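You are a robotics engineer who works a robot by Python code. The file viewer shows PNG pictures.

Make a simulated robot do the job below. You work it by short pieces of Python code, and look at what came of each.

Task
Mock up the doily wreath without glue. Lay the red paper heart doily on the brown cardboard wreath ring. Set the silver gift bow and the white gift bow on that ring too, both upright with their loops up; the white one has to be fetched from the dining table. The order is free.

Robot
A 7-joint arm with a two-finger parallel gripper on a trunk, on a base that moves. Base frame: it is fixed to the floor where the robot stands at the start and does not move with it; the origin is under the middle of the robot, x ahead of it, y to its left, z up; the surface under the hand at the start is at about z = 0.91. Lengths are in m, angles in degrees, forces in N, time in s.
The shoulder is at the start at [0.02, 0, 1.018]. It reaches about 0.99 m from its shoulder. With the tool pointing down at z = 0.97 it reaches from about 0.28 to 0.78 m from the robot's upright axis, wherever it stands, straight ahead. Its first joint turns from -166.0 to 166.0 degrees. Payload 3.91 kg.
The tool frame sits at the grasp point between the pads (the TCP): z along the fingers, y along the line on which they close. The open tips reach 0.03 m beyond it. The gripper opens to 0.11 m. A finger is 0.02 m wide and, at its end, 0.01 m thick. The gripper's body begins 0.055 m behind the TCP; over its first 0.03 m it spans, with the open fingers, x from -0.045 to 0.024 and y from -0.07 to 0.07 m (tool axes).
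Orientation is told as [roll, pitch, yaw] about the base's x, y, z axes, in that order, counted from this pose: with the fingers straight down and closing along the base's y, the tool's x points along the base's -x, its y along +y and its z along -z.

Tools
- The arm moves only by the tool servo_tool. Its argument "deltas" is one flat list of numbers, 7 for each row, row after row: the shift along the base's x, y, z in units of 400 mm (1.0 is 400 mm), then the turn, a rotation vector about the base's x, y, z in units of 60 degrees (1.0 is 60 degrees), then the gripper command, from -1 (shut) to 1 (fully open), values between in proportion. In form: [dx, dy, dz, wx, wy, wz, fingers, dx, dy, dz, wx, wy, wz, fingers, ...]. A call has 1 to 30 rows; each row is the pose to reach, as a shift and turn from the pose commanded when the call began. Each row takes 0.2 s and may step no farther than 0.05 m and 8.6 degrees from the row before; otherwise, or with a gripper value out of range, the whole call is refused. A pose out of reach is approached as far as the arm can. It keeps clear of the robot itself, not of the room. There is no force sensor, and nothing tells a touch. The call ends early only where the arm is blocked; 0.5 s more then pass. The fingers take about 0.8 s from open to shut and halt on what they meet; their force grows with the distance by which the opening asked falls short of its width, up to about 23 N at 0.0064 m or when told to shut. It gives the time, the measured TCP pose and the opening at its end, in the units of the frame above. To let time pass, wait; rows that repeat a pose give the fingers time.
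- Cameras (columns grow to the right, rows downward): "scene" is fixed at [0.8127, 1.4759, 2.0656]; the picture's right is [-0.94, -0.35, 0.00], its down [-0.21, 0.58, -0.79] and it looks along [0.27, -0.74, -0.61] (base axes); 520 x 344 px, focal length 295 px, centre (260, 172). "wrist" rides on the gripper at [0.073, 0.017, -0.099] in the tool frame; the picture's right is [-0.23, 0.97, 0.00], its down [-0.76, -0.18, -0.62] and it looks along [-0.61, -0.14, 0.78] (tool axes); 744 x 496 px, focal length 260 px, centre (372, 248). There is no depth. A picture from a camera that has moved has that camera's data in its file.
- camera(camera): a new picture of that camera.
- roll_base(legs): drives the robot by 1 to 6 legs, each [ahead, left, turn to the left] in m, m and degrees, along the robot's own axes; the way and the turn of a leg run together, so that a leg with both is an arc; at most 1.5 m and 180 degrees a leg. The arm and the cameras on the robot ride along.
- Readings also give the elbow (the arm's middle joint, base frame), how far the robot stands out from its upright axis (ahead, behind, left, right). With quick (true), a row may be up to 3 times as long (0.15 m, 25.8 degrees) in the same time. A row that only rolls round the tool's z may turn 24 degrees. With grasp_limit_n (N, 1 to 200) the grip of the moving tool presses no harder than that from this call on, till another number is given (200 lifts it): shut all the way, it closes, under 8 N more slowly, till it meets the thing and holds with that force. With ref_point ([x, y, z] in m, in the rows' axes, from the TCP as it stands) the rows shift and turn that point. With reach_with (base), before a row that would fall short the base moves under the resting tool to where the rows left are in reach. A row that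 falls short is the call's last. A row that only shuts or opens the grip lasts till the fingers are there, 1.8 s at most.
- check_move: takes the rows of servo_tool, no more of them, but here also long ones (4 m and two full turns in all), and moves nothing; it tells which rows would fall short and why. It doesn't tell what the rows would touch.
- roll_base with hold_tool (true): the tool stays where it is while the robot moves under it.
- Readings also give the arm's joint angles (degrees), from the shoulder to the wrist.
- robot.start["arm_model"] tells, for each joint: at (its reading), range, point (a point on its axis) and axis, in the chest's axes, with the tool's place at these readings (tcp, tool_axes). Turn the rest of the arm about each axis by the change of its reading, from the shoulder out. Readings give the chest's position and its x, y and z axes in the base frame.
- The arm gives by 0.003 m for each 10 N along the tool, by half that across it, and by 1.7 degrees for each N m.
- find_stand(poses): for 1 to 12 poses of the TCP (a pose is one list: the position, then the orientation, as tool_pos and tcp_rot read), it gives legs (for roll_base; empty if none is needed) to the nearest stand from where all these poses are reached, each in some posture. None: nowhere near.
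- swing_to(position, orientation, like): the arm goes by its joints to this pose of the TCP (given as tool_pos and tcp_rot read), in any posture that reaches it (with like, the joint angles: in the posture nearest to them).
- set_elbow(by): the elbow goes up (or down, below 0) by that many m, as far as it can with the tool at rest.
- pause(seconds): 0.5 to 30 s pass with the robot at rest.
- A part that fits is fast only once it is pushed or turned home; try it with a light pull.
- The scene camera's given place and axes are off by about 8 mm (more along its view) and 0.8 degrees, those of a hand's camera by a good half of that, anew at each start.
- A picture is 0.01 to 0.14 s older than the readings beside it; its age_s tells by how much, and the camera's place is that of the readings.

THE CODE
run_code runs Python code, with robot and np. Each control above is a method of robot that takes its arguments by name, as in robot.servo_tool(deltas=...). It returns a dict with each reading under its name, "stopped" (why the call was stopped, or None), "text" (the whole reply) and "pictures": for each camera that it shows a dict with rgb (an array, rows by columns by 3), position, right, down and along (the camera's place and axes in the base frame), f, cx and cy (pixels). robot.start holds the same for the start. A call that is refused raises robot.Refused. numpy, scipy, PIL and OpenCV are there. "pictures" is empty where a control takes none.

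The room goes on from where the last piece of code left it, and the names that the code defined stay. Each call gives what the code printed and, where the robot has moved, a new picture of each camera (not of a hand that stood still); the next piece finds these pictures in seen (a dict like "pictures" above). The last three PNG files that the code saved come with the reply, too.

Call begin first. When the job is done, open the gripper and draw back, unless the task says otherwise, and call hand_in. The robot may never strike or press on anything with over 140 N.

Request:
begin()

```text
The code runs in /workdir/runs/start0.
time: 0.0
tool_pos: [0.4547, 0.1417, 1.1539]
tcp_rot: [0.0, -0.1, 0.0]
gripper_width: 0.1103
joint angles: [-17.7, 2.5, 0.3, 98.2, 0.0, 79.3, 18.0]
elbow: [0.0732, 0.0147, 1.3936]
robot x, y, heading: [0.0013, 0.0018, -0.1]
stands out: [0.503, 0.325, 0.373, 0.372]
chest position: [0.0001, -0.0001, 1.0175]
chest axes: [[1.0, 0.0, 0.0], [0.0, 1.0, 0.0], [0.0, 0.0, 1.0]]
at 0 s; pictures: scene, wrist
```

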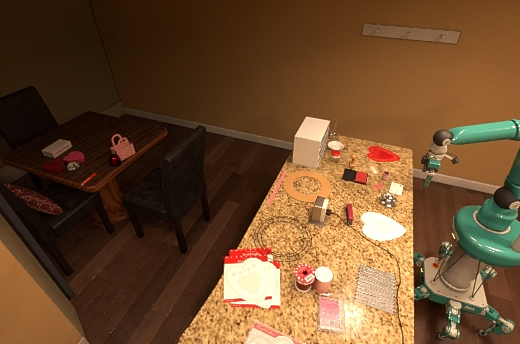

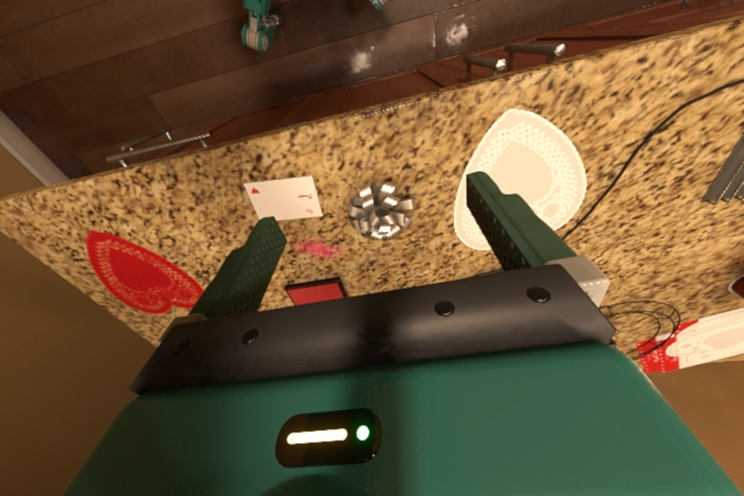

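```python
from PIL import Image
import cv2, time
s=robot.start
print(s.keys())
for k in s:
    if k not in('pictures','text'): print(k,s[k])
P=s['pictures']
for k in P: print(k,{a:b for a,b in P[k].items() if a!='rgb'})
def crop(p,box,scale,name,gamma=1):
    im=p['rgb'][box[1]:box[3],box[0]:box[2]]
    im=(255*(im/255.)**gamma).astype(np.uint8)
    Image.fromarray(im).resize((int(im.shape[1]*scale),int(im.shape[0]*scale)),Image.BICUBIC).save(name)
crop(P['scene'],(220,100,520,344),4,'a.png')
crop(P['scene'],(0,70,240,290),5,'b.png',0.55)
crop(P['scene'],(0,0,520,344),2.5,'c.png',0.55)
```

```text
dict_keys(['stopped', 'text', 'time', 'tool_pos', 'tcp_rot', 'gripper_width', 'joint angles', 'elbow', 'robot x, y, heading', 'stands out', 'chest position', 'chest axes', 'pictures', 'arm_model'])
stopped None
time 0.0
tool_pos [0.4547, 0.1417, 1.1539]
tcp_rot [0.0, -0.1, 0.0]
gripper_width 0.1103
joint angles [-17.7, 2.5, 0.3, 98.2, 0.0, 79.3, 18.0]
elbow [0.0732, 0.0147, 1.3936]
robot x, y, heading [0.0013, 0.0018, -0.1]
stands out [0.503, 0.325, 0.373, 0.372]
chest position [0.0001, -0.0001, 1.0175]
chest axes [[1.0, 0.0, 0.0], [0.0, 1.0, 0.0], [0.0, 0.0, 1.0]]
arm_model {'at': [-17.67, 2.54, 0.33, 98.18, -0.02, 79.28, 18.0], 'range': [[-164.0, 164.0], [-84.0, 118.0], [-147.0, 147.0], [2.0, 147.0], [-164.0, 164.0], [-115.0, 115.0], [-172.0, 172.0]], 'point': [[0.02, 0.0, -0.1731], [0.02, 0.0, 0.0], [0.0248, 0.0015, 0.1138], [0.0736, 0.0173, 0.3777], [0.2003, 0.0585, 0.3928], [0.4545, 0.1411, 0.3421], [0.4545, 0.141, 0.2721]], 'axis': [[0.0, 0.0, -1.0], [-0.3035, 0.9528, 0.0], [0.0422, 0.0135, 0.999], [-0.3089, 0.9511, 0.0003], [0.9345, 0.3036, -0.1861], [-0.309, 0.9511, -0.0001], [0.0, -0.0001, -1.0]], 'slides': [False, False, False, False, False, False, False], 'tcp': [0.4545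, 0.141, 0.1371], 'tool_axes': [[-1.0, 0.0001, 0.0], [0.0001, 1.0, -0.0001], [0.0, -0.0001, -1.0]]}
scene {'position': array([0.8127, 1.4759, 2.0656]), 'right': array([-0.9378, -0.3472,  0.    ]), 'down': array([-0.2132,  0.5758, -0.7893]), 'along': array([ 0.274 , -0.7402, -0.614 ]), 'f': 294.7, 'cx': 260.0, 'cy': 172.0, 'age_s': 0.086}
wrist {'position': array([0.3799, 0.1578, 1.254 ]), 'right': array([2.281e-01, 9.736e-01, 1.000e-04]), 'down': array([ 0.7616, -0.1785,  0.623 ]), 'along': array([ 0.6066, -0.142 , -0.7823]), 'f': 259.7, 'cx': 372.0, 'cy': 248.0, 'age_s': 0.07}
at 0 s; pictures: a.png, b.png, c.png
```

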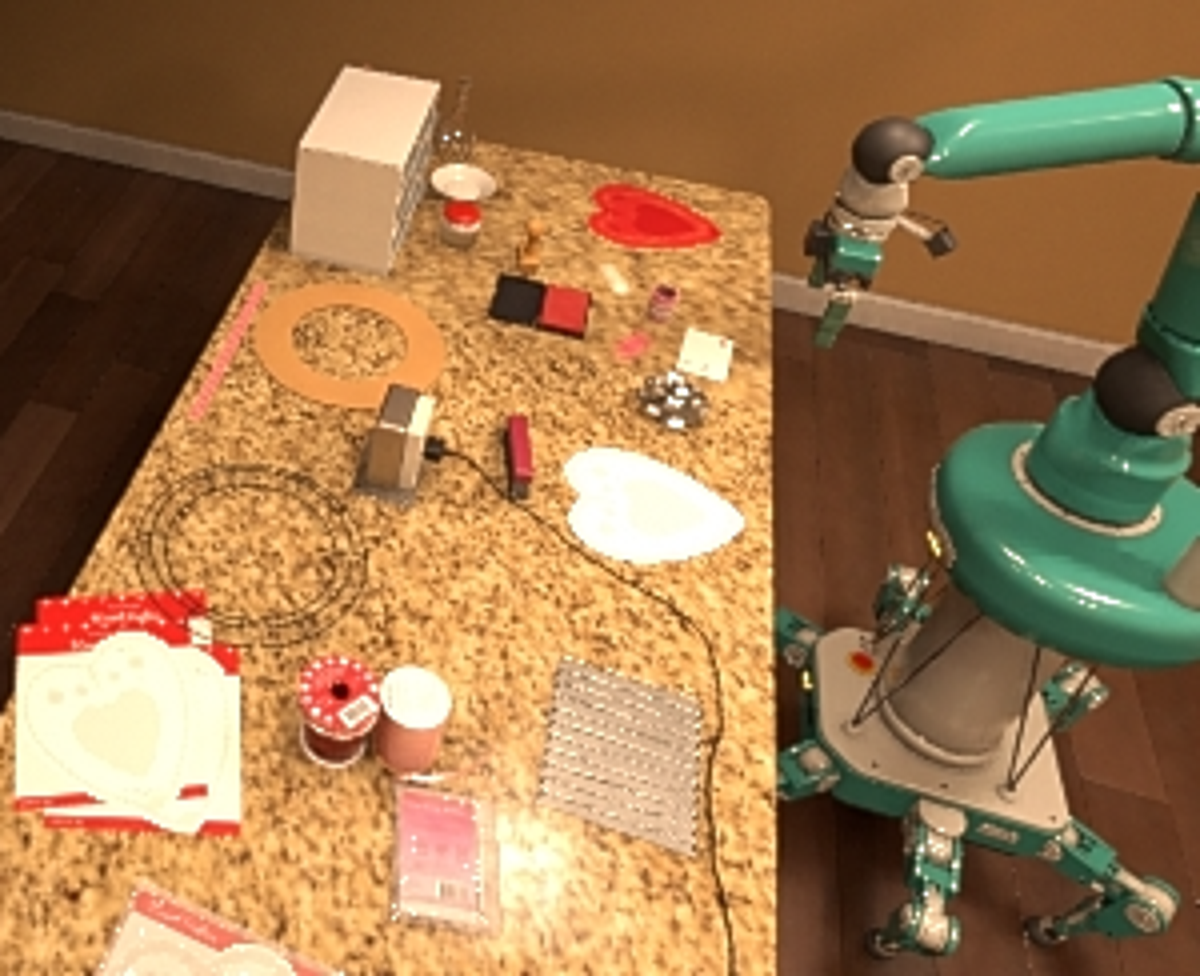

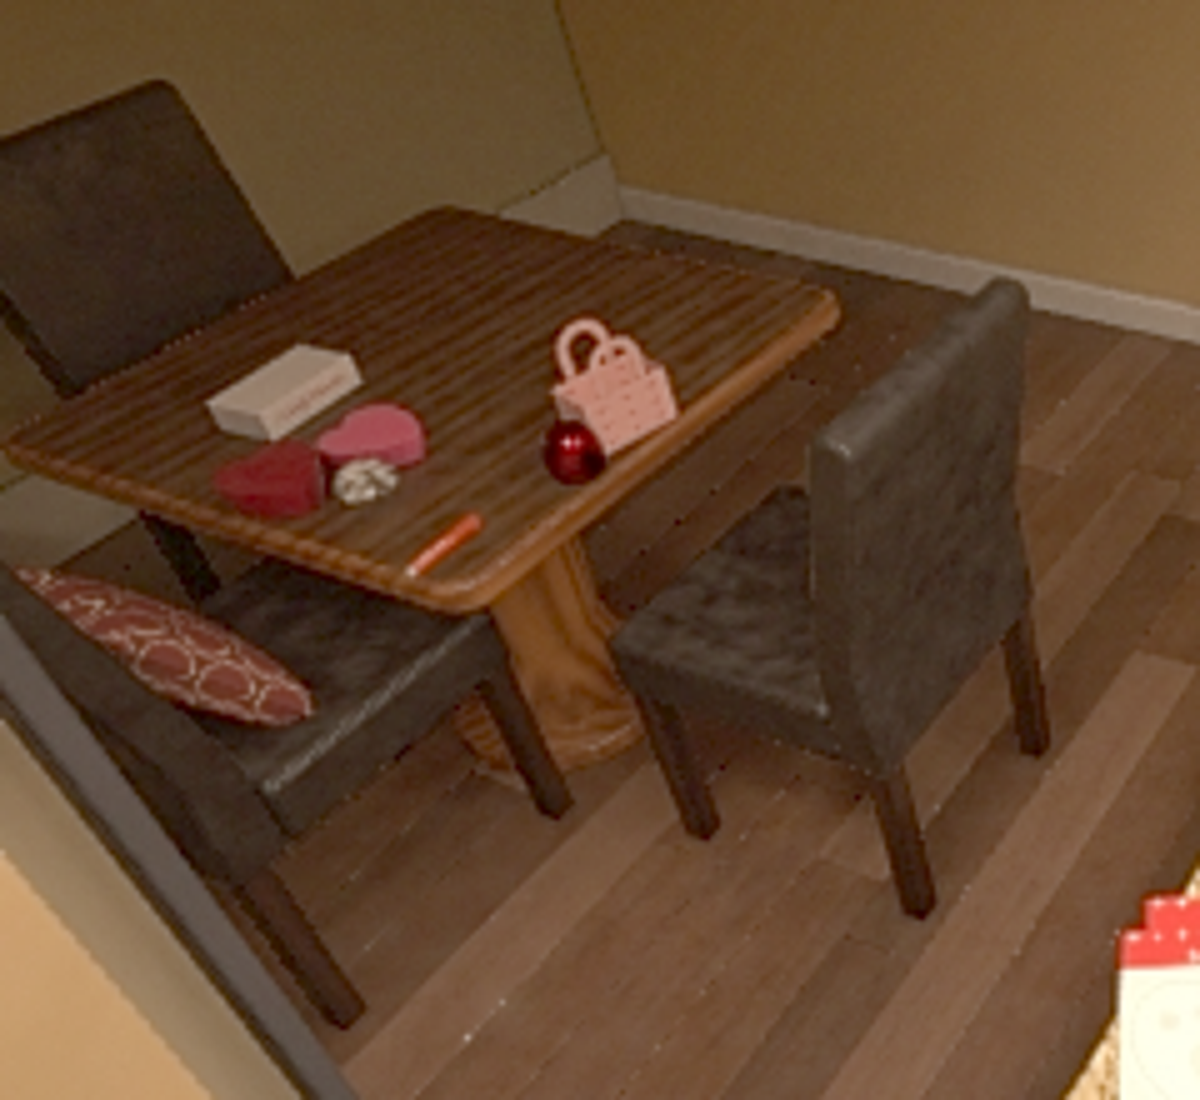

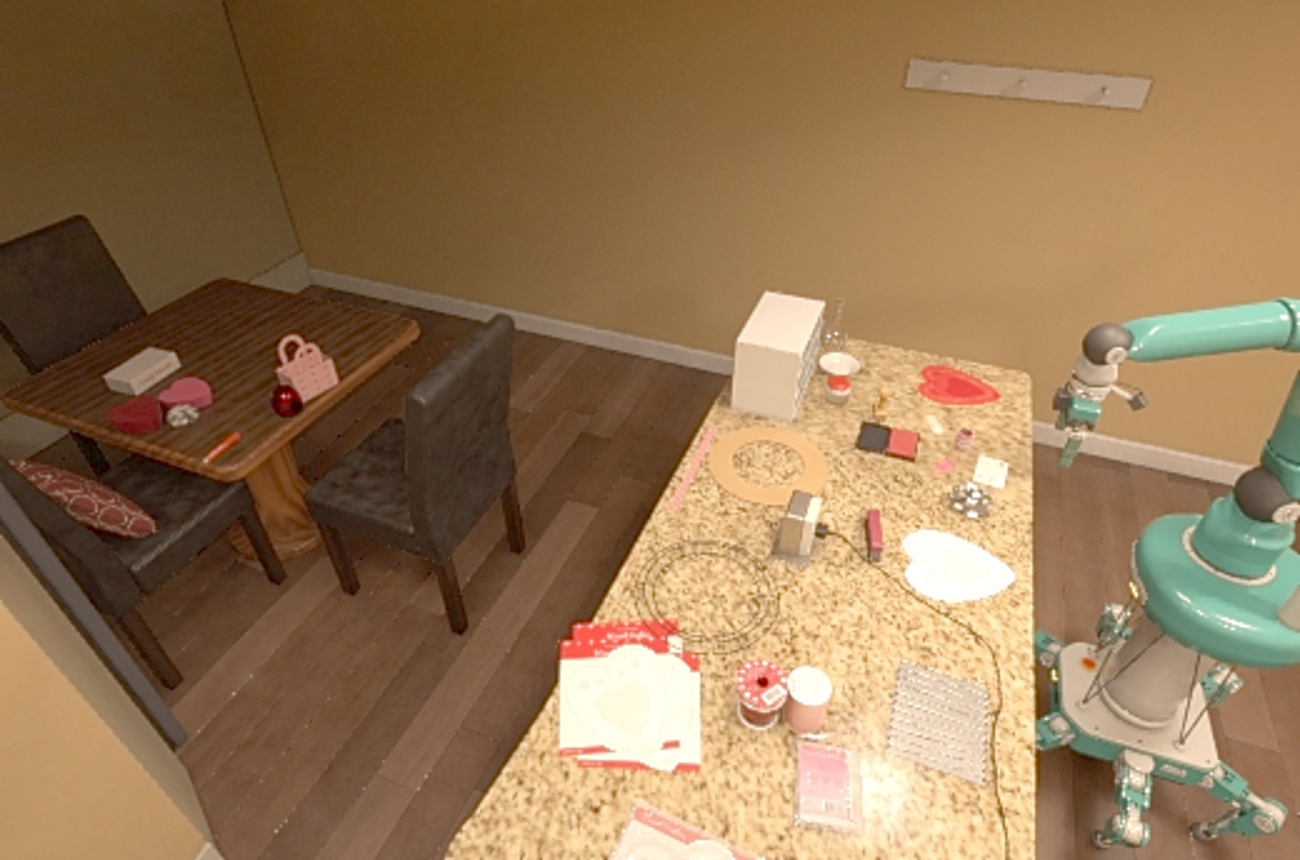

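```python
from scipy.spatial.transform import Rotation as Rot
def ray(p,u,v):
    d=np.array(p['along'])+np.array(p['right'])*(u-p['cx'])/p['f']+np.array(p['down'])*(v-p['cy'])/p['f']
    return np.array(p['position']),d
def hit(p,u,v,z):
    o,d=ray(p,u,v); return o+d*(z-o[2])/d[2]
def proj(p,X):
    d=np.array(X)-p['position']; z=d@p['along']
    return np.stack([p['cx']+p['f']*(d@p['right'])/z,p['cy']+p['f']*(d@p['down'])/z],-1)
S0=P['scene'];W0=P['wrist']
np.set_printoptions(precision=4,suppress=True,linewidth=150)
def A(u,v,z=0.91): return hit(S0,220+u/4,100+v/4,z)
def B(u,v,z): return hit(S0,u/5,70+v/5,z)
def C(u,v,z): return hit(S0,u/2.5,v/2.5,z)
for n,uv in dict(ring=(350,343),ringL=(254,340),ringR=(446,350),ringT=(345,283),ringB=(350,405),ringInL=(291,340),ringInR=(408,345),doilytip=(720,232),doilyc=(650,217),doilyT=(620,183),doilyB=(640,250),doilyL=(590,215),bow=(672,410),corner=(770,198),edge=(778,900),farcorner=(290,205),faredge=(0,715),box1=(292,255),box2=(388,275)).items(): print(n,A(*uv))
for n,uv in dict(bow=(365,485),c1=(465,600),c2=(840,290),c3=(450,205),c4=(0,445)).items(): print(n,B(*uv,0.76))
for n,uv in dict(ch1=(703,838),ch2=(918,917),ch3=(1035,755),chb1=(555,818),chb2=(345,1028),wall1=(620,218),wall2=(1200,340)).items(): print(n,B(*uv,0.0))
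for n,uv in dict(w=(730,378),w2=(1035,445),w3=(1240,487),wl=(215,850),wl2=(180,748)).items(): print(n,C(*uv,0))
for n,uv in dict(bow=(380,213),edge1=(0,203),edge2=(740,24),doilytip=(88,233),wd=(515,110)).items(): print(n,hit(W0,*uv,0.91))
```

```text
ring [1.0132 0.1099 0.91  ]
ringL [1.1508 0.1535 0.91  ]
ringR [0.8749 0.0759 0.91  ]
ringT [ 1.0544 -0.0326  0.91  ]
ringB [0.9824 0.2424 0.91  ]
ringInL [1.0983 0.1341 0.91  ]
ringInR [0.9303 0.0842 0.91  ]
doilytip [ 0.4892 -0.3933  0.91  ]
doilyc [ 0.6026 -0.3993  0.91  ]
doilyT [ 0.6576 -0.4943  0.91  ]
doilyB [ 0.6144 -0.2915  0.91  ]
doilyL [ 0.7005 -0.3696  0.91  ]
bow [0.5546 0.0949 0.91  ]
corner [ 0.4057 -0.5355  0.91  ]
edge [0.4421 0.7724 0.91  ]
farcorner [ 1.1968 -0.219   0.91  ]
faredge [1.2288 0.8537 0.91  ]
box1 [ 1.1543 -0.0766  0.91  ]
box2 [ 0.994  -0.0776  0.91  ]
bow [2.7098 0.3245 0.76  ]
c1 [2.375  0.4738 0.76  ]
c2 [ 2.3879 -0.4129  0.76  ]
c3 [ 3.3018 -0.4337  0.76  ]
c4 [3.3166 0.4406 0.76  ]
ch1 [2.3991 0.243  0.    ]
ch2 [1.9503 0.2566 0.    ]
ch3 [ 1.9414 -0.1373  0.    ]
chb1 [2.6784 0.2978 0.    ]
chb2 [2.6822 0.7512 0.    ]
wall1 [ 4.1939 -1.6572  0.    ]
wall2 [ 2.2436 -1.6172  0.    ]
w [ 1.5054 -1.5526  0.    ]
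w2 [ 0.0901 -1.5071  0.    ]
w3 [-0.6973 -1.5035  0.    ]
wl [2.1837 1.0741 0.    ]
wl2 [2.5009 0.8913 0.    ]
bow [0.5828 0.1229 0.91  ]
edge1 [ 0.437  -0.4239  0.91  ]
edge2 [0.451  0.5206 0.91  ]
doilytip [ 0.5115 -0.3451  0.91  ]
wd [0.4811 0.3089 0.91  ]
at 0 s; pictures: none, as the robot has not moved
```

```python
R0=np.diag([-1.,1,-1])
def RR(rpy): return Rot.from_euler('xyz',rpy,degrees=True).as_matrix()@R0
def RPY(R): return Rot.from_matrix(R@R0.T).as_euler('xyz',degrees=True)
st=dict(pos=np.array(s['tool_pos']),R=RR(s['tcp_rot']),g=1.0,last=s)
def upd(r,sync=True):
    st['last']=r
    if sync:
        st['pos']=np.array(r['tool_pos']);st['R']=RR(r['tcp_rot'])
def show(r):
    print('t',r['time'],'pos',r['tool_pos'],'rot',r['tcp_rot'],'w',r['gripper_width'],'J',r['joint angles'],'elb',r['elbow'],'base',r['robot x, y, heading'],'out',r['stands out'],'STOP',r['stopped'])
def mkrows(pos,R,g,step,astep,p0=None,Ra=None):
    p0=st['pos'];Ra=st['R']
    d=np.array(pos)-p0; w=Rot.from_matrix(R@Ra.T).as_rotvec(degrees=True)
    n=int(max(1,np.ceil(np.linalg.norm(d)/step),np.ceil(np.linalg.norm(w)/astep)))
    return d,w,n
def move(pos=None,rot=None,g=None,step=0.035,astep=7,hold=0,quiet=False,**kw):
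    pos=st['pos'].copy() if pos is None else np.array(pos,float)
    R=st['R'] if rot is None else (np.array(rot) if np.ndim(rot)==2 else RR(rot))
    if g is None: g=st['g']
    while True:
        d,w,n=mkrows(pos,R,g,step,astep)
        m=min(n,30-hold)
        rows=[list(d*i/n/0.4)+list(w*i/n/60)+[g] for i in range(1,m+1)]
        if m==n: rows+= [rows[-1]]*hold
        r=robot.servo_tool(deltas=[float(x) for x in np.ravel(rows)],**kw)
        st['g']=g
        tp=st['pos']+d*m/n; tR=Rot.from_rotvec(w*m/n,degrees=True).as_matrix()@st['R']
        if r['stopped'] or np.linalg.norm(tp-r['tool_pos'])>0.012:
            print('!! short',r['text']); upd(r); return r
        upd(r,False); st['pos']=tp; st['R']=tR
        if m==n: break
    if not quiet: show(r)
    return r
def check(pos,rot):
    R=np.array(rot) if np.ndim(rot)==2 else RR(rot)
    d,w,n=mkrows(pos,R,0,0.1,15)
    rows=[list(d*i/n/0.4)+list(w*i/n/60)+[st['g']] for i in range(1,n+1)]
    r=robot.check_move(deltas=[float(x) for x in np.ravel(rows)]); print(r['text']); return r
def cam(c='wrist'):
    return robot.camera(camera=c)['pictures'][c]
def save(p,name,scale=1.5,gamma=1,flip=False):
    im=(255*(p['rgb']/255.)**gamma).astype(np.uint8)
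    if flip: im=im[::-1,::-1]
    Image.fromarray(im).resize((int(im.shape[1]*scale),int(im.shape[0]*scale)),Image.BICUBIC).save(name)
def ortho(p,x0,x1,y0,y1,z,res,name=None,gamma=1,grid=0.05):
    # top view: image right = -y, image up = +x
    xs=np.arange(x1,x0,-res);ys=np.arange(y1,y0,-res)
    X,Y=np.meshgrid(xs,ys,indexing='ij')
    Q=np.stack([X,Y,np.full_like(X,z)],-1)
    uv=proj(p,Q).astype(np.float32)
    bad=((Q-p['position'])@p['along'])<=0.01
    im=cv2.remap(p['rgb'],uv[...,0]-0.5,uv[...,1]-0.5,cv2.INTER_CUBIC); im[bad]=0
    im=(255*(im/255.)**gamma).astype(np.uint8)
    raw=im.copy()
    if grid:
        ov=im.copy()
        for x in np.arange(np.ceil(x0/grid)*grid,x1,grid):
            r_=int(round((x1-x)/res)); cv2.line(ov,(0,r_),(im.shape[1],r_),(0,255,255),1)
        for y in np.arange(np.ceil(y0/grid)*grid,y1,grid):
            c_=int(round((y1-y)/res)); cv2.line(ov,(c_,0),(c_,im.shape[0]),(0,255,255),1)
        im=cv2.addWeighted(ov,0.35,im,0.65,0)
        for x in np.arange(np.ceil(x0/grid)*grid,x1,grid):
            r_=int(round((x1-x)/res)); cv2.putText(im,'%.2f'%x,(2,r_-2),0,0.45,(0,80,255),2); cv2.putText(im,'%.2f'%x,(2,r_-2),0,0.45,(255,255,255),1)
        for y in np.arange(np.ceil(y0/grid)*grid,y1,grid):
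            c_=int(round((y1-y)/res)); cv2.putText(im,'%.2f'%y,(c_+2,12),0,0.45,(0,80,255),2); cv2.putText(im,'%.2f'%y,(c_+2,12),0,0.45,(255,255,255),1)
    if name: Image.fromarray(im).save(name)
    return raw
check([0.55,0.0,1.40],[0,-25,0])
r=move([0.55,0.0,1.40],[0,-25,0])
W1=cam(); save(W1,'a.png',1.8,0.8,True)
```

```text
every row is in reach
t 2.5 pos [0.5497, -0.0005, 1.3996] rot [0.0, -25.1, 0.2] w 0.1103 J [-6.3, 8.3, -8.0, 57.8, 1.8, 88.9, -1.2] elb [0.1151, 0.0047, 1.3865] base [0.0013, 0.0018, -0.1] out [0.573, 0.324, 0.373, 0.372] STOP None
at 2 s; pictures: scene, wrist, a.png
```

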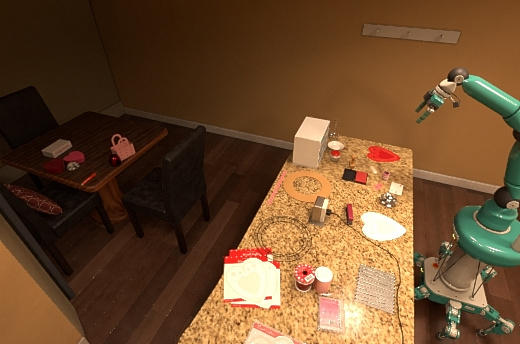

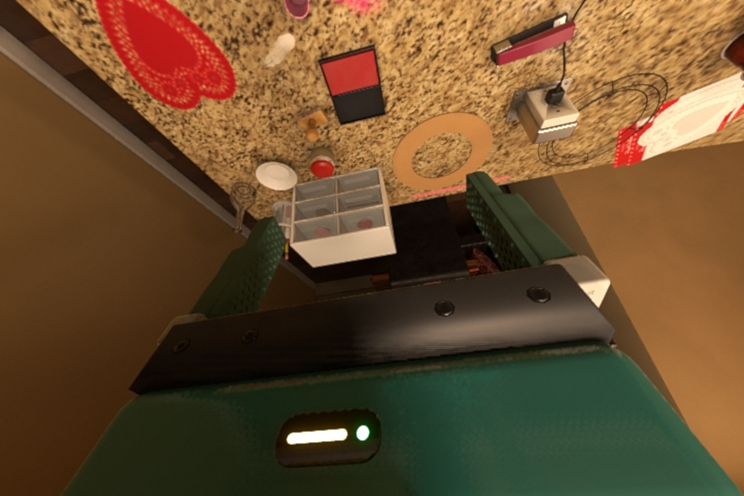

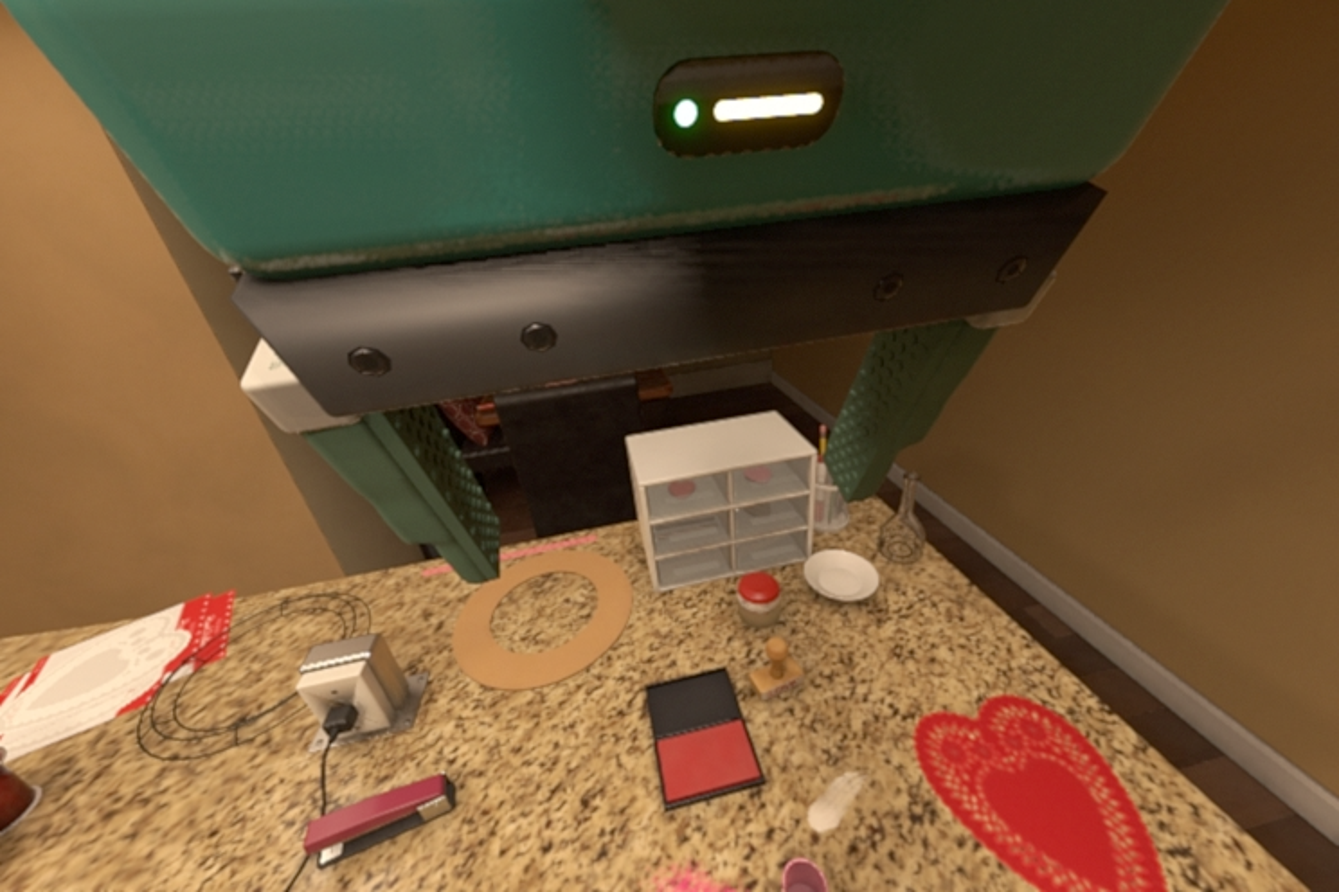

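```python
r=move([0.55,0.0,1.60],[0,-50,0])
W2=cam(); save(W2,'a.png',1.6,0.6,True)
check([0.45,0.25,1.60],[0,-50,65])
r=move([0.45,0.25,1.60],[0,-50,65])
W3=cam(); save(W3,'b.png',1.6,0.7,True)
r=move([0.55,0.0,1.60],[0,-50,0])
r=move([0.40,-0.3,1.60],[0,-40,-55])
W4=cam(); save(W4,'c.png',1.6,0.6,True)
```

```text
!! short time: 4.0
tool_pos: [0.5499, -0.0013, 1.5507]
tcp_rot: [-0.1, -43.7, 0.1]
gripper_width: 0.1103
joint angles: [-0.9, 25.1, -6.6, 9.0, 5.6, 102.2, -0.6]
elbow: [0.2178, -0.0011, 1.3429]
out of reach, approached as far as the arm can: row 5 (row 5: the arm is stretched; short by 0.018 m and 2.0 degrees)
joints allow a turn about the tool's z of: [170.0, -170.0]
robot x, y, heading: [0.0012, 0.0018, -0.1]
stands out: [0.578, 0.325, 0.373, 0.372]
chest position: [-0.0001, -0.0002, 1.0175]
chest axes: [[1.0, 0.0, 0.0002], [0.0, 1.0, 0.0001], [-0.0002, -0.0001, 1.0]]
would fall short: row 4, 5 (row 4: the arm is stretched; short by 0.054 m and 14.0 degrees; no clear posture reaches the last pose from here; it does with the base 0.3 m ahead and 0.0 to the left; it does with the tool turned by [27.0, -13.0, 0.0] degrees about the base axes; with reach_with the robot looks for a place from which the rows are in reach)
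!! short time: 6.8
tool_pos: [0.4864, 0.1494, 1.5779]
tcp_rot: [1.0, -47.6, 37.9]
gripper_width: 0.1103
joint angles: [-6.9, 18.7, 5.6, 16.0, 18.7, 101.0, -15.7]
elbow: [0.1798, 0.0226, 1.3644]
out of reach, approached as far as the arm can: row 7 (row 7: the arm is stretched; short by 0.028 m and 7.0 degrees)
joints allow a turn about the tool's z of: [190.0, -150.0]
robot x, y, heading: [0.0013, 0.0018, -0.1]
stands out: [0.549, 0.325, 0.373, 0.372]
chest position: [-0.0002, -0.0001, 1.0175]
chest axes: [[1.0, 0.0, 0.0003], [0.0, 1.0, 0.0], [-0.0003, 0.0, 1.0]]
!! short time: 7.6
tool_pos: [0.5043, 0.1091, 1.5829]
tcp_rot: [0.9, -48.5, 27.3]
gripper_width: 0.1103
joint angles: [-4.9, 19.9, 2.5, 13.1, 15.6, 100.4, -11.6]
elbow: [0.1868, 0.0159, 1.3638]
out of reach, approached as far as the arm can: row 2 (row 2: the arm is stretched; short by 0.01 m and 2.0 degrees)
joints allow a turn about the tool's z of: [180.0, -160.0]
robot x, y, heading: [0.0013, 0.0018, -0.1]
stands out: [0.56, 0.325, 0.373, 0.372]
chest position: [0.0001, 0.0, 1.0175]
chest axes: [[1.0, 0.0001, 0.0], [-0.0001, 1.0, -0.0001], [0.0, 0.0001, 1.0]]
!! short time: 10.0
tool_pos: [0.4405, -0.1438, 1.5906]
tcp_rot: [2.1, -43.3, -24.3]
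gripper_width: 0.1103
joint angles: [14.0, 15.1, -10.6, 15.2, 4.1, 106.6, 3.1]
elbow: [0.1489, -0.04, 1.3738]
out of reach, approached as far as the arm can: row 9 (row 9: the arm is stretched; short by 0.032 m and 6.0 degrees)
joints allow a turn about the tool's z of: [170.0, -170.0]
robot x, y, heading: [0.0013, 0.0018, -0.1]
stands out: [0.492, 0.325, 0.373, 0.372]
chest position: [0.0006, -0.0002, 1.0175]
chest axes: [[1.0, -0.0001, -0.0005], [0.0001, 1.0, 0.0001], [0.0005, -0.0001, 1.0]]
at 10 s; pictures: scene, wrist, a.png, b.png, c.png
```

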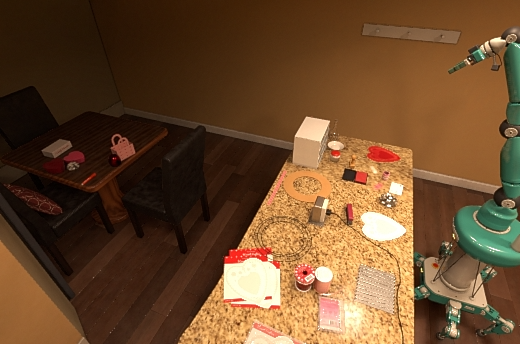

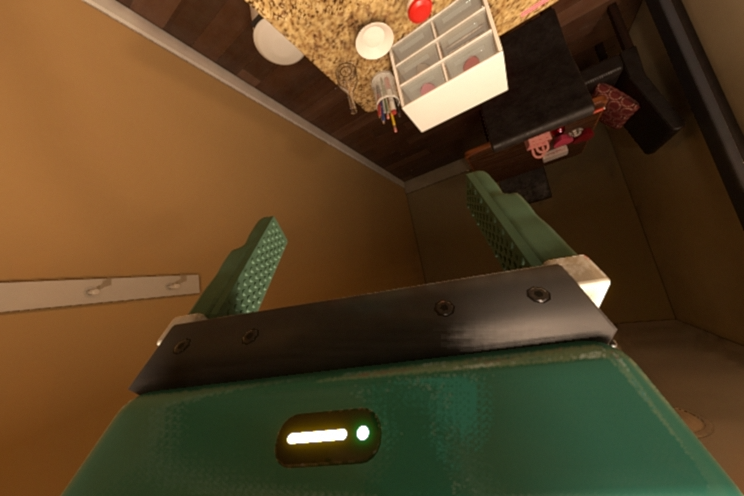

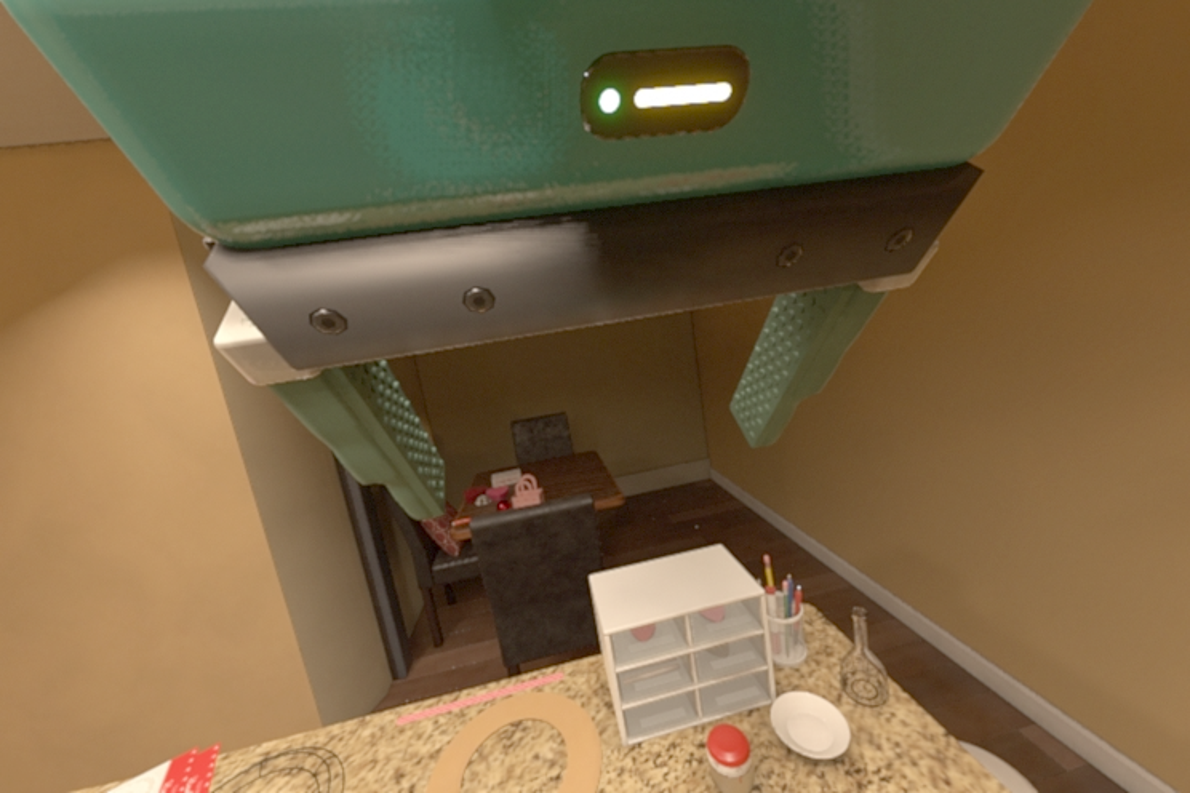

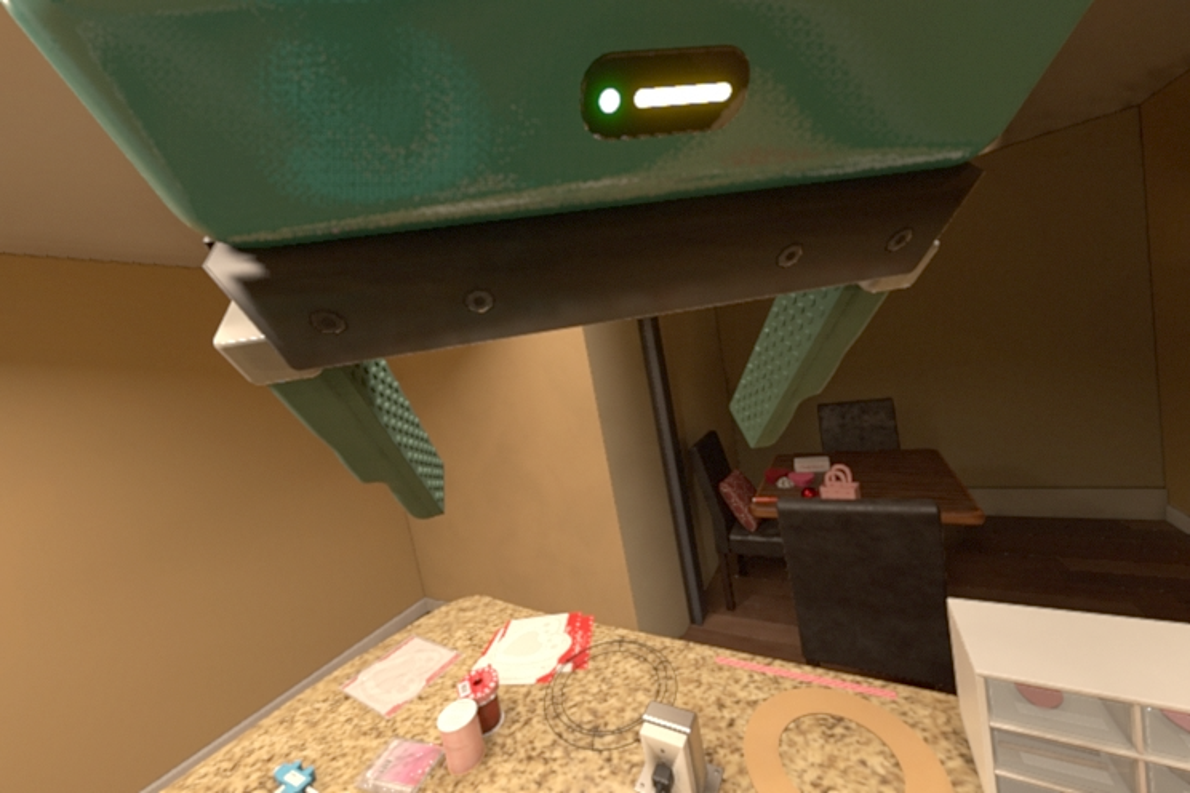

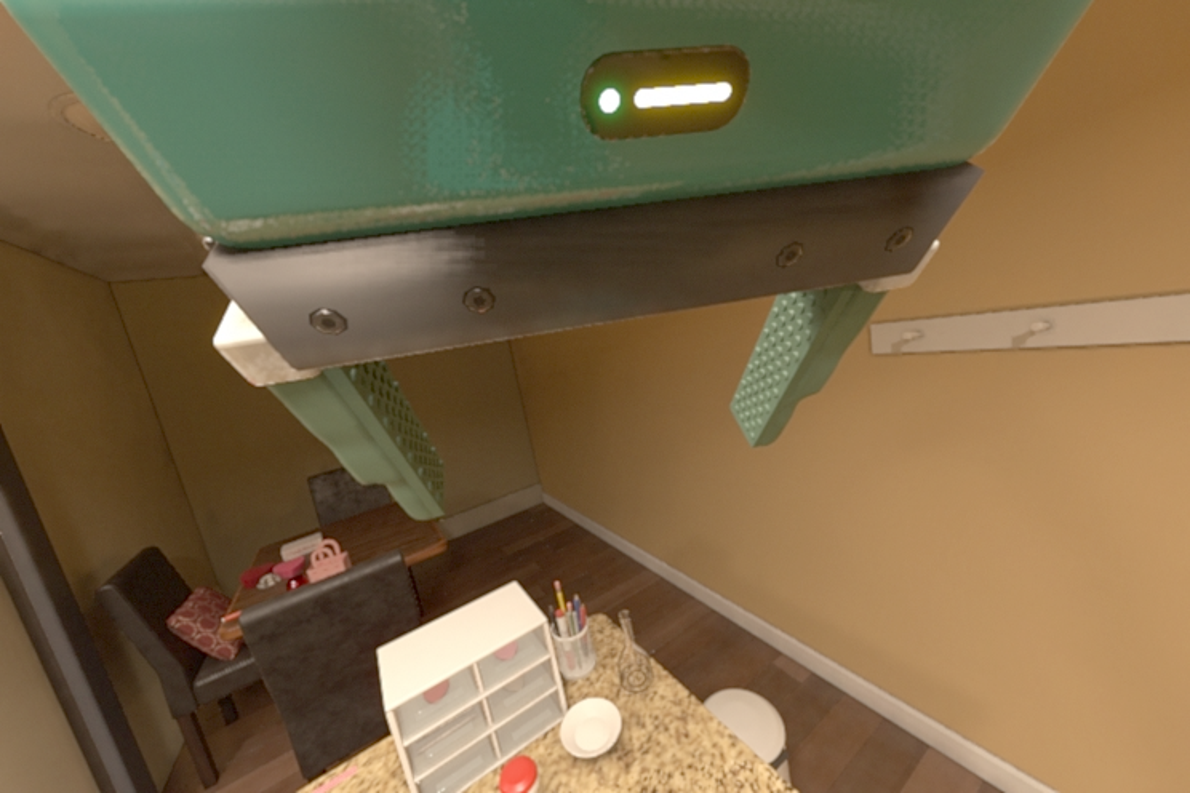

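```python
r=move([0.42,0.05,1.45],[0,-25,10])
r=move([0.15,0.42,1.45],[0,-25,80])
W5=cam(); save(W5,'a.png',1.6,0.7,True)
r=move([-0.15,0.40,1.45],[0,-25,125])
W6=cam(); save(W6,'b.png',1.6,0.7,True)
r=move([0.30,0.38,1.45],[0,-25,55])
W7=cam(); save(W7,'c.png',1.6,0.7,True)
```

```text
t 12.1 pos [0.421, 0.0505, 1.45] rot [0.1, -24.8, 10.0] w 0.1103 J [-4.1, -7.1, 1.9, 66.6, 2.0, 95.7, -3.4] elb [0.0096, -0.0009, 1.3984] base [0.0013, 0.0018, -0.1] out [0.453, 0.325, 0.373, 0.372] STOP None
t 18.3 pos [0.1507, 0.4191, 1.4503] rot [0.4, -24.8, 79.4] w 0.1103 J [-86.7, -1.5, -15.2, 60.8, 3.4, 96.1, -7.1] elb [0.0301, 0.0268, 1.3987] base [0.0013, 0.0018, -0.1] out [0.324, 0.325, 0.452, 0.372] STOP None
!! short time: 22.1
tool_pos: [0.0271, 0.4115, 1.4513]
tcp_rot: [0.3, -25.0, 98.1]
gripper_width: 0.1103
joint angles: [-162.8, -13.4, -55.6, 65.0, -13.9, 97.0, 2.4]
elbow: [0.0928, 0.0102, 1.3934]
out of reach, approached as far as the arm can: row 4 (row 4: the arm would meet the robot's body; short by 0.011 m and 2.0 degrees)
joints allow a turn about the tool's z of: [0.0, -170.0]
robot x, y, heading: [0.0013, 0.0018, -0.1]
stands out: [0.324, 0.325, 0.442, 0.372]
chest position: [-0.0002, -0.0002, 1.0175]
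chest axes: [[1.0, 0.0, 0.0004], [0.0, 1.0, 0.0001], [-0.0004, -0.0001, 1.0]]
t 24.2 pos [0.3024, 0.3819, 1.4483] rot [-0.1, -24.9, 54.9] w 0.1103 J [-112.9, 10.0, -75.7, 54.9, 16.2, 97.5, -9.7] elb [0.0237, 0.0846, 1.3887] base [0.0013, 0.0018, -0.1] out [0.367, 0.325, 0.435, 0.372] STOP None
at 24 s; pictures: scene, wrist, a.png, b.png, c.png
```

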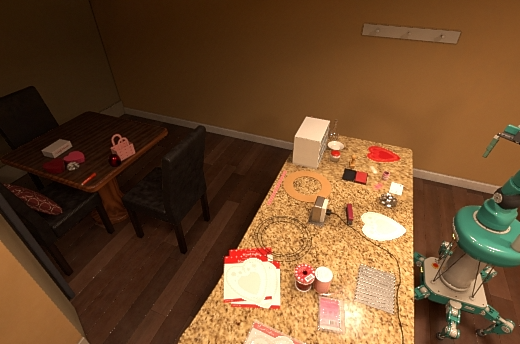

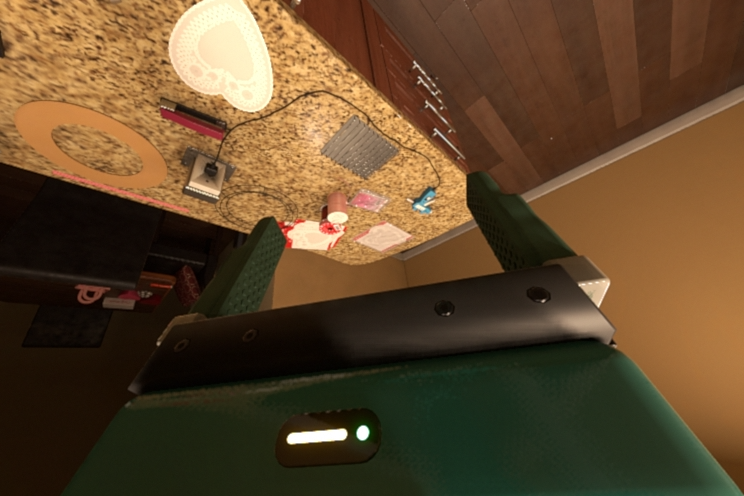

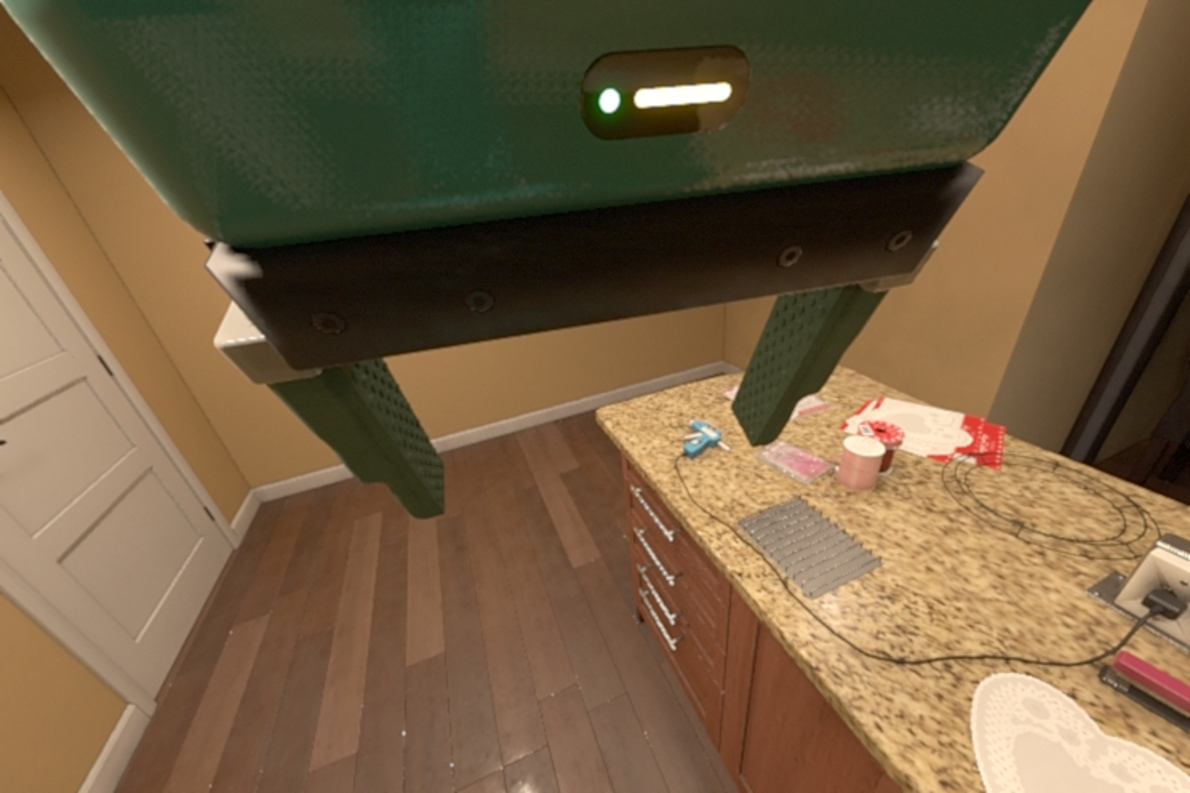

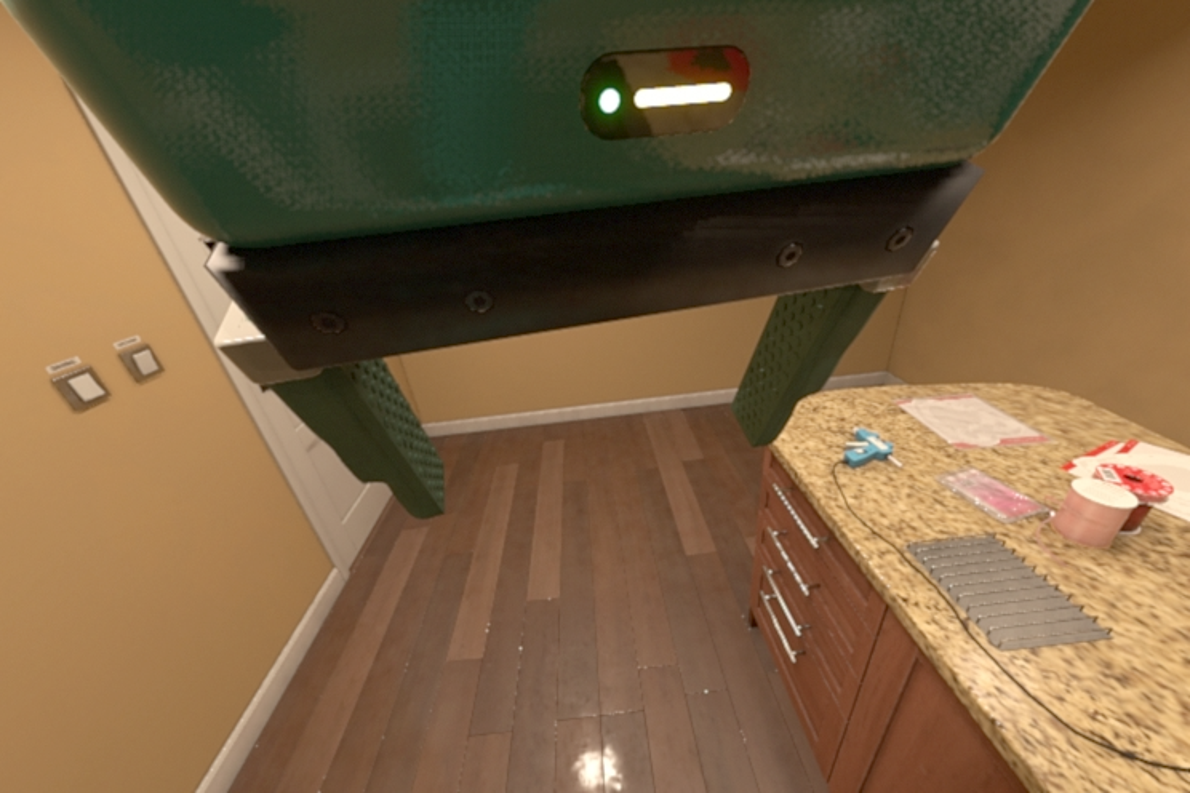

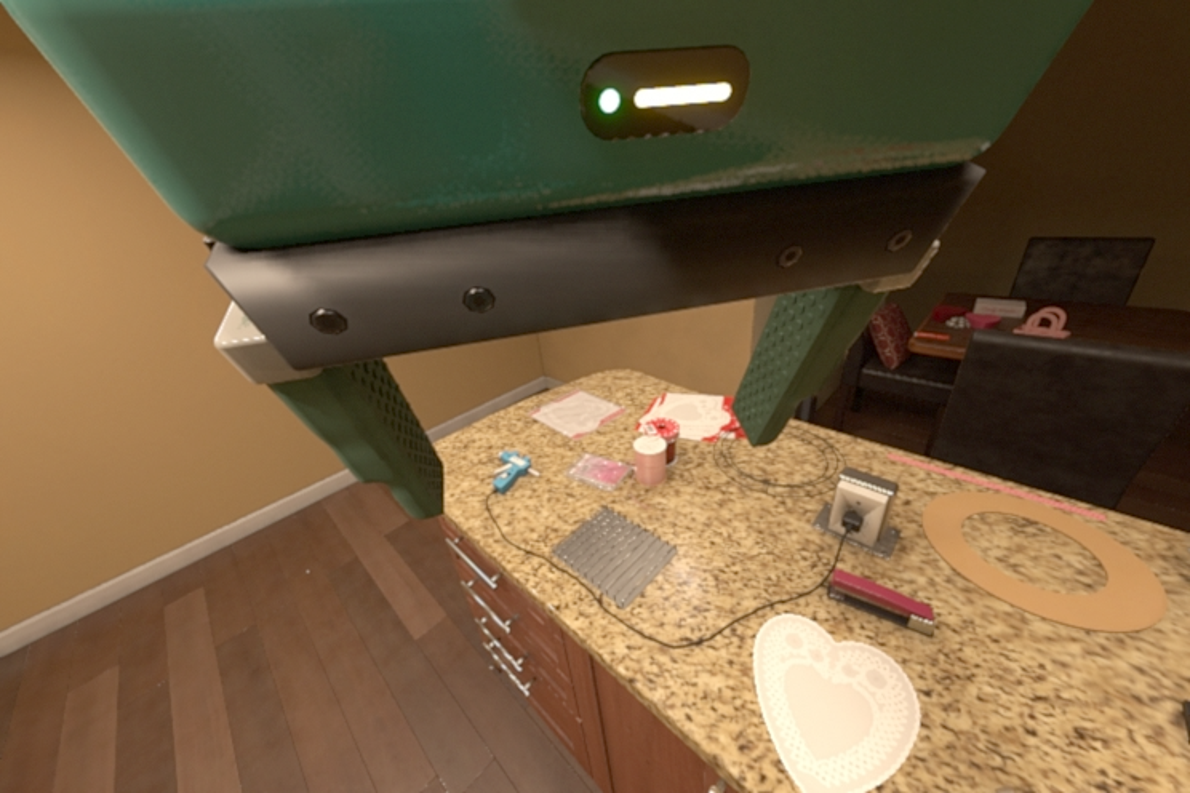

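```python
def F(p,u,v,z,sc=1.6): return hit(p,744-u/sc,496-v/sc,z)
for n,uv in dict(c1=(258,503),w=(500,437),c2=(725,372),door1=(232,548),door2=(150,718),cab=(637,622)).items(): print(n,F(W5,*uv,0))
for n,uv in dict(c1=(597,412),c2=(840,368),e=(880,793)).items(): print(n,F(W5,*uv,0.91))
for n,uv in dict(c1=(440,437),c2=(888,383),door=(345,580),w=(222,793),cab=(750,625)).items(): print(n,F(W6,*uv,0))
for n,uv in dict(c1=(797,402),c2=(1030,385),e=(1190,457)).items(): print(n,F(W6,*uv,0.91))
for n,uv in dict(a=(398,680),b=(385,698),c=(438,647)).items(): print(n,F(W2,*uv,0))
for n,uv in dict(a=(697,626),b=(680,640),c=(731,611),corner=(430,612)).items(): print(n,F(W3,*uv,0))
for n,uv in dict(bin=(745,722)).items(): print(n,F(W4,*uv,0.3),F(W4,*uv,0.45),F(W4,*uv,0.6))
def swing(pos,rot,like=None):
    kw=dict(position=[float(x) for x in pos],orientation=[float(x) for x in (RPY(rot) if np.ndim(rot)==2 else rot)])
    if like is not None: kw['like']=[float(x) for x in like]
    r=robot.swing_to(**kw); upd(r); show(r); return r
r=swing([0.45,0.0,1.25],[0,0,0],[0,2,0,90,0,85,0])
```

```text
c1 [-1.1904  2.9533  0.    ]
w [0.2854 2.905  0.    ]
c2 [2.1873 2.9011 0.    ]
door1 [-1.2084  2.5703 -0.    ]
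door2 [-1.1904  1.6987  0.    ]
cab [ 0.5084  1.259  -0.    ]
c1 [0.4676 1.3253 0.91  ]
c2 [1.2388 1.164  0.91  ]
e [0.4102 0.4076 0.91  ]
c1 [-1.0899  2.9332  0.    ]
c2 [2.2143 2.9329 0.    ]
door [-1.205   1.7163  0.    ]
w [-1.2162  0.9553  0.    ]
cab [0.5164 1.2625 0.    ]
c1 [0.6041 1.3028 0.91  ]
c2 [1.2152 1.2445 0.91  ]
e [1.1996 0.9095 0.91  ]
a [2.5066 0.9512 0.    ]
b [2.4061 0.9832 0.    ]
c [2.6846 0.7872 0.    ]
a [2.504  0.9482 0.    ]
b [2.3669 1.0055 0.    ]
c [2.6846 0.7931 0.    ]
corner [2.1686 2.8747 0.    ]
bin [ 1.171  -0.9138  0.3   ] [ 1.0755 -0.8187  0.45  ] [ 0.9799 -0.7236  0.6   ]
t 29.6 pos [0.4495, -0.0003, 1.2512] rot [0.4, -0.2, 0.0] w 0.1103 J [-15.6, -1.1, -15.6, 88.5, 0.0, 92.5, 0.0] elb [0.0491, -0.0042, 1.3993] base [0.0013, 0.0018, -0.1] out [0.495, 0.325, 0.373, 0.372] STOP None
at 30 s; pictures: scene, wrist
```

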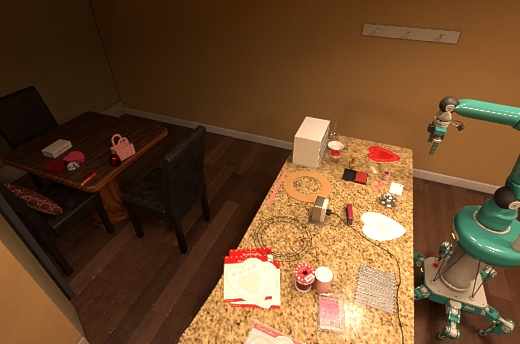

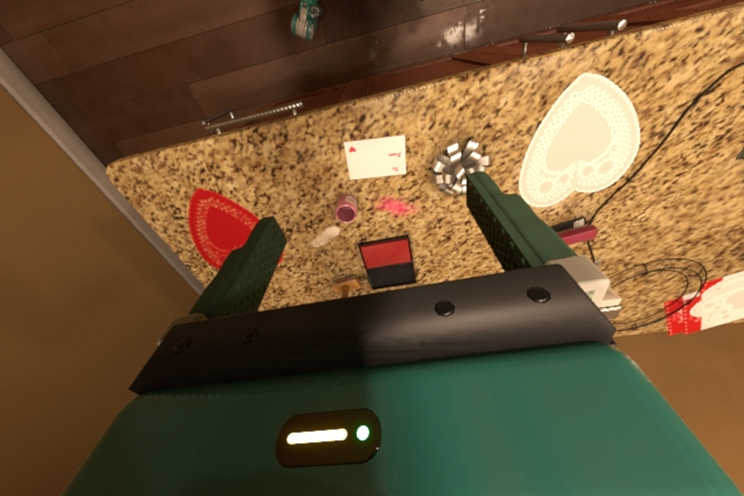

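```python
r=move([0.56,-0.36,1.15],[0,5,-10])
D1=cam(); save(D1,'a.png',1.8,1,True)
r=move([0.44,-0.36,1.03],[0,-10,-10])
D2=cam(); save(D2,'b.png',1.8,1,True)
ortho(D1,0.35,0.8,-0.6,-0.1,0.91,0.0005,'c.png')
```

```text
t 32.4 pos [0.5609, -0.3602, 1.1487] rot [-0.4, 5.4, -10.0] w 0.1103 J [21.2, 40.9, -26.3, 47.2, 13.8, 99.2, -30.7] elb [0.2701, -0.1181, 1.2784] base [0.0013, 0.0019, -0.1] out [0.638, 0.325, 0.373, 0.432] STOP None
t 34.0 pos [0.4409, -0.3592, 1.0283] rot [-0.4, -9.8, -9.9] w 0.1103 J [18.3, 18.5, -28.8, 99.5, 16.9, 57.0, -43.6] elb [0.1603, -0.0657, 1.3664] base [0.0013, 0.0018, -0.1] out [0.477, 0.325, 0.373, 0.43] STOP None
at 34 s; pictures: scene, wrist, a.png, b.png, c.png
```

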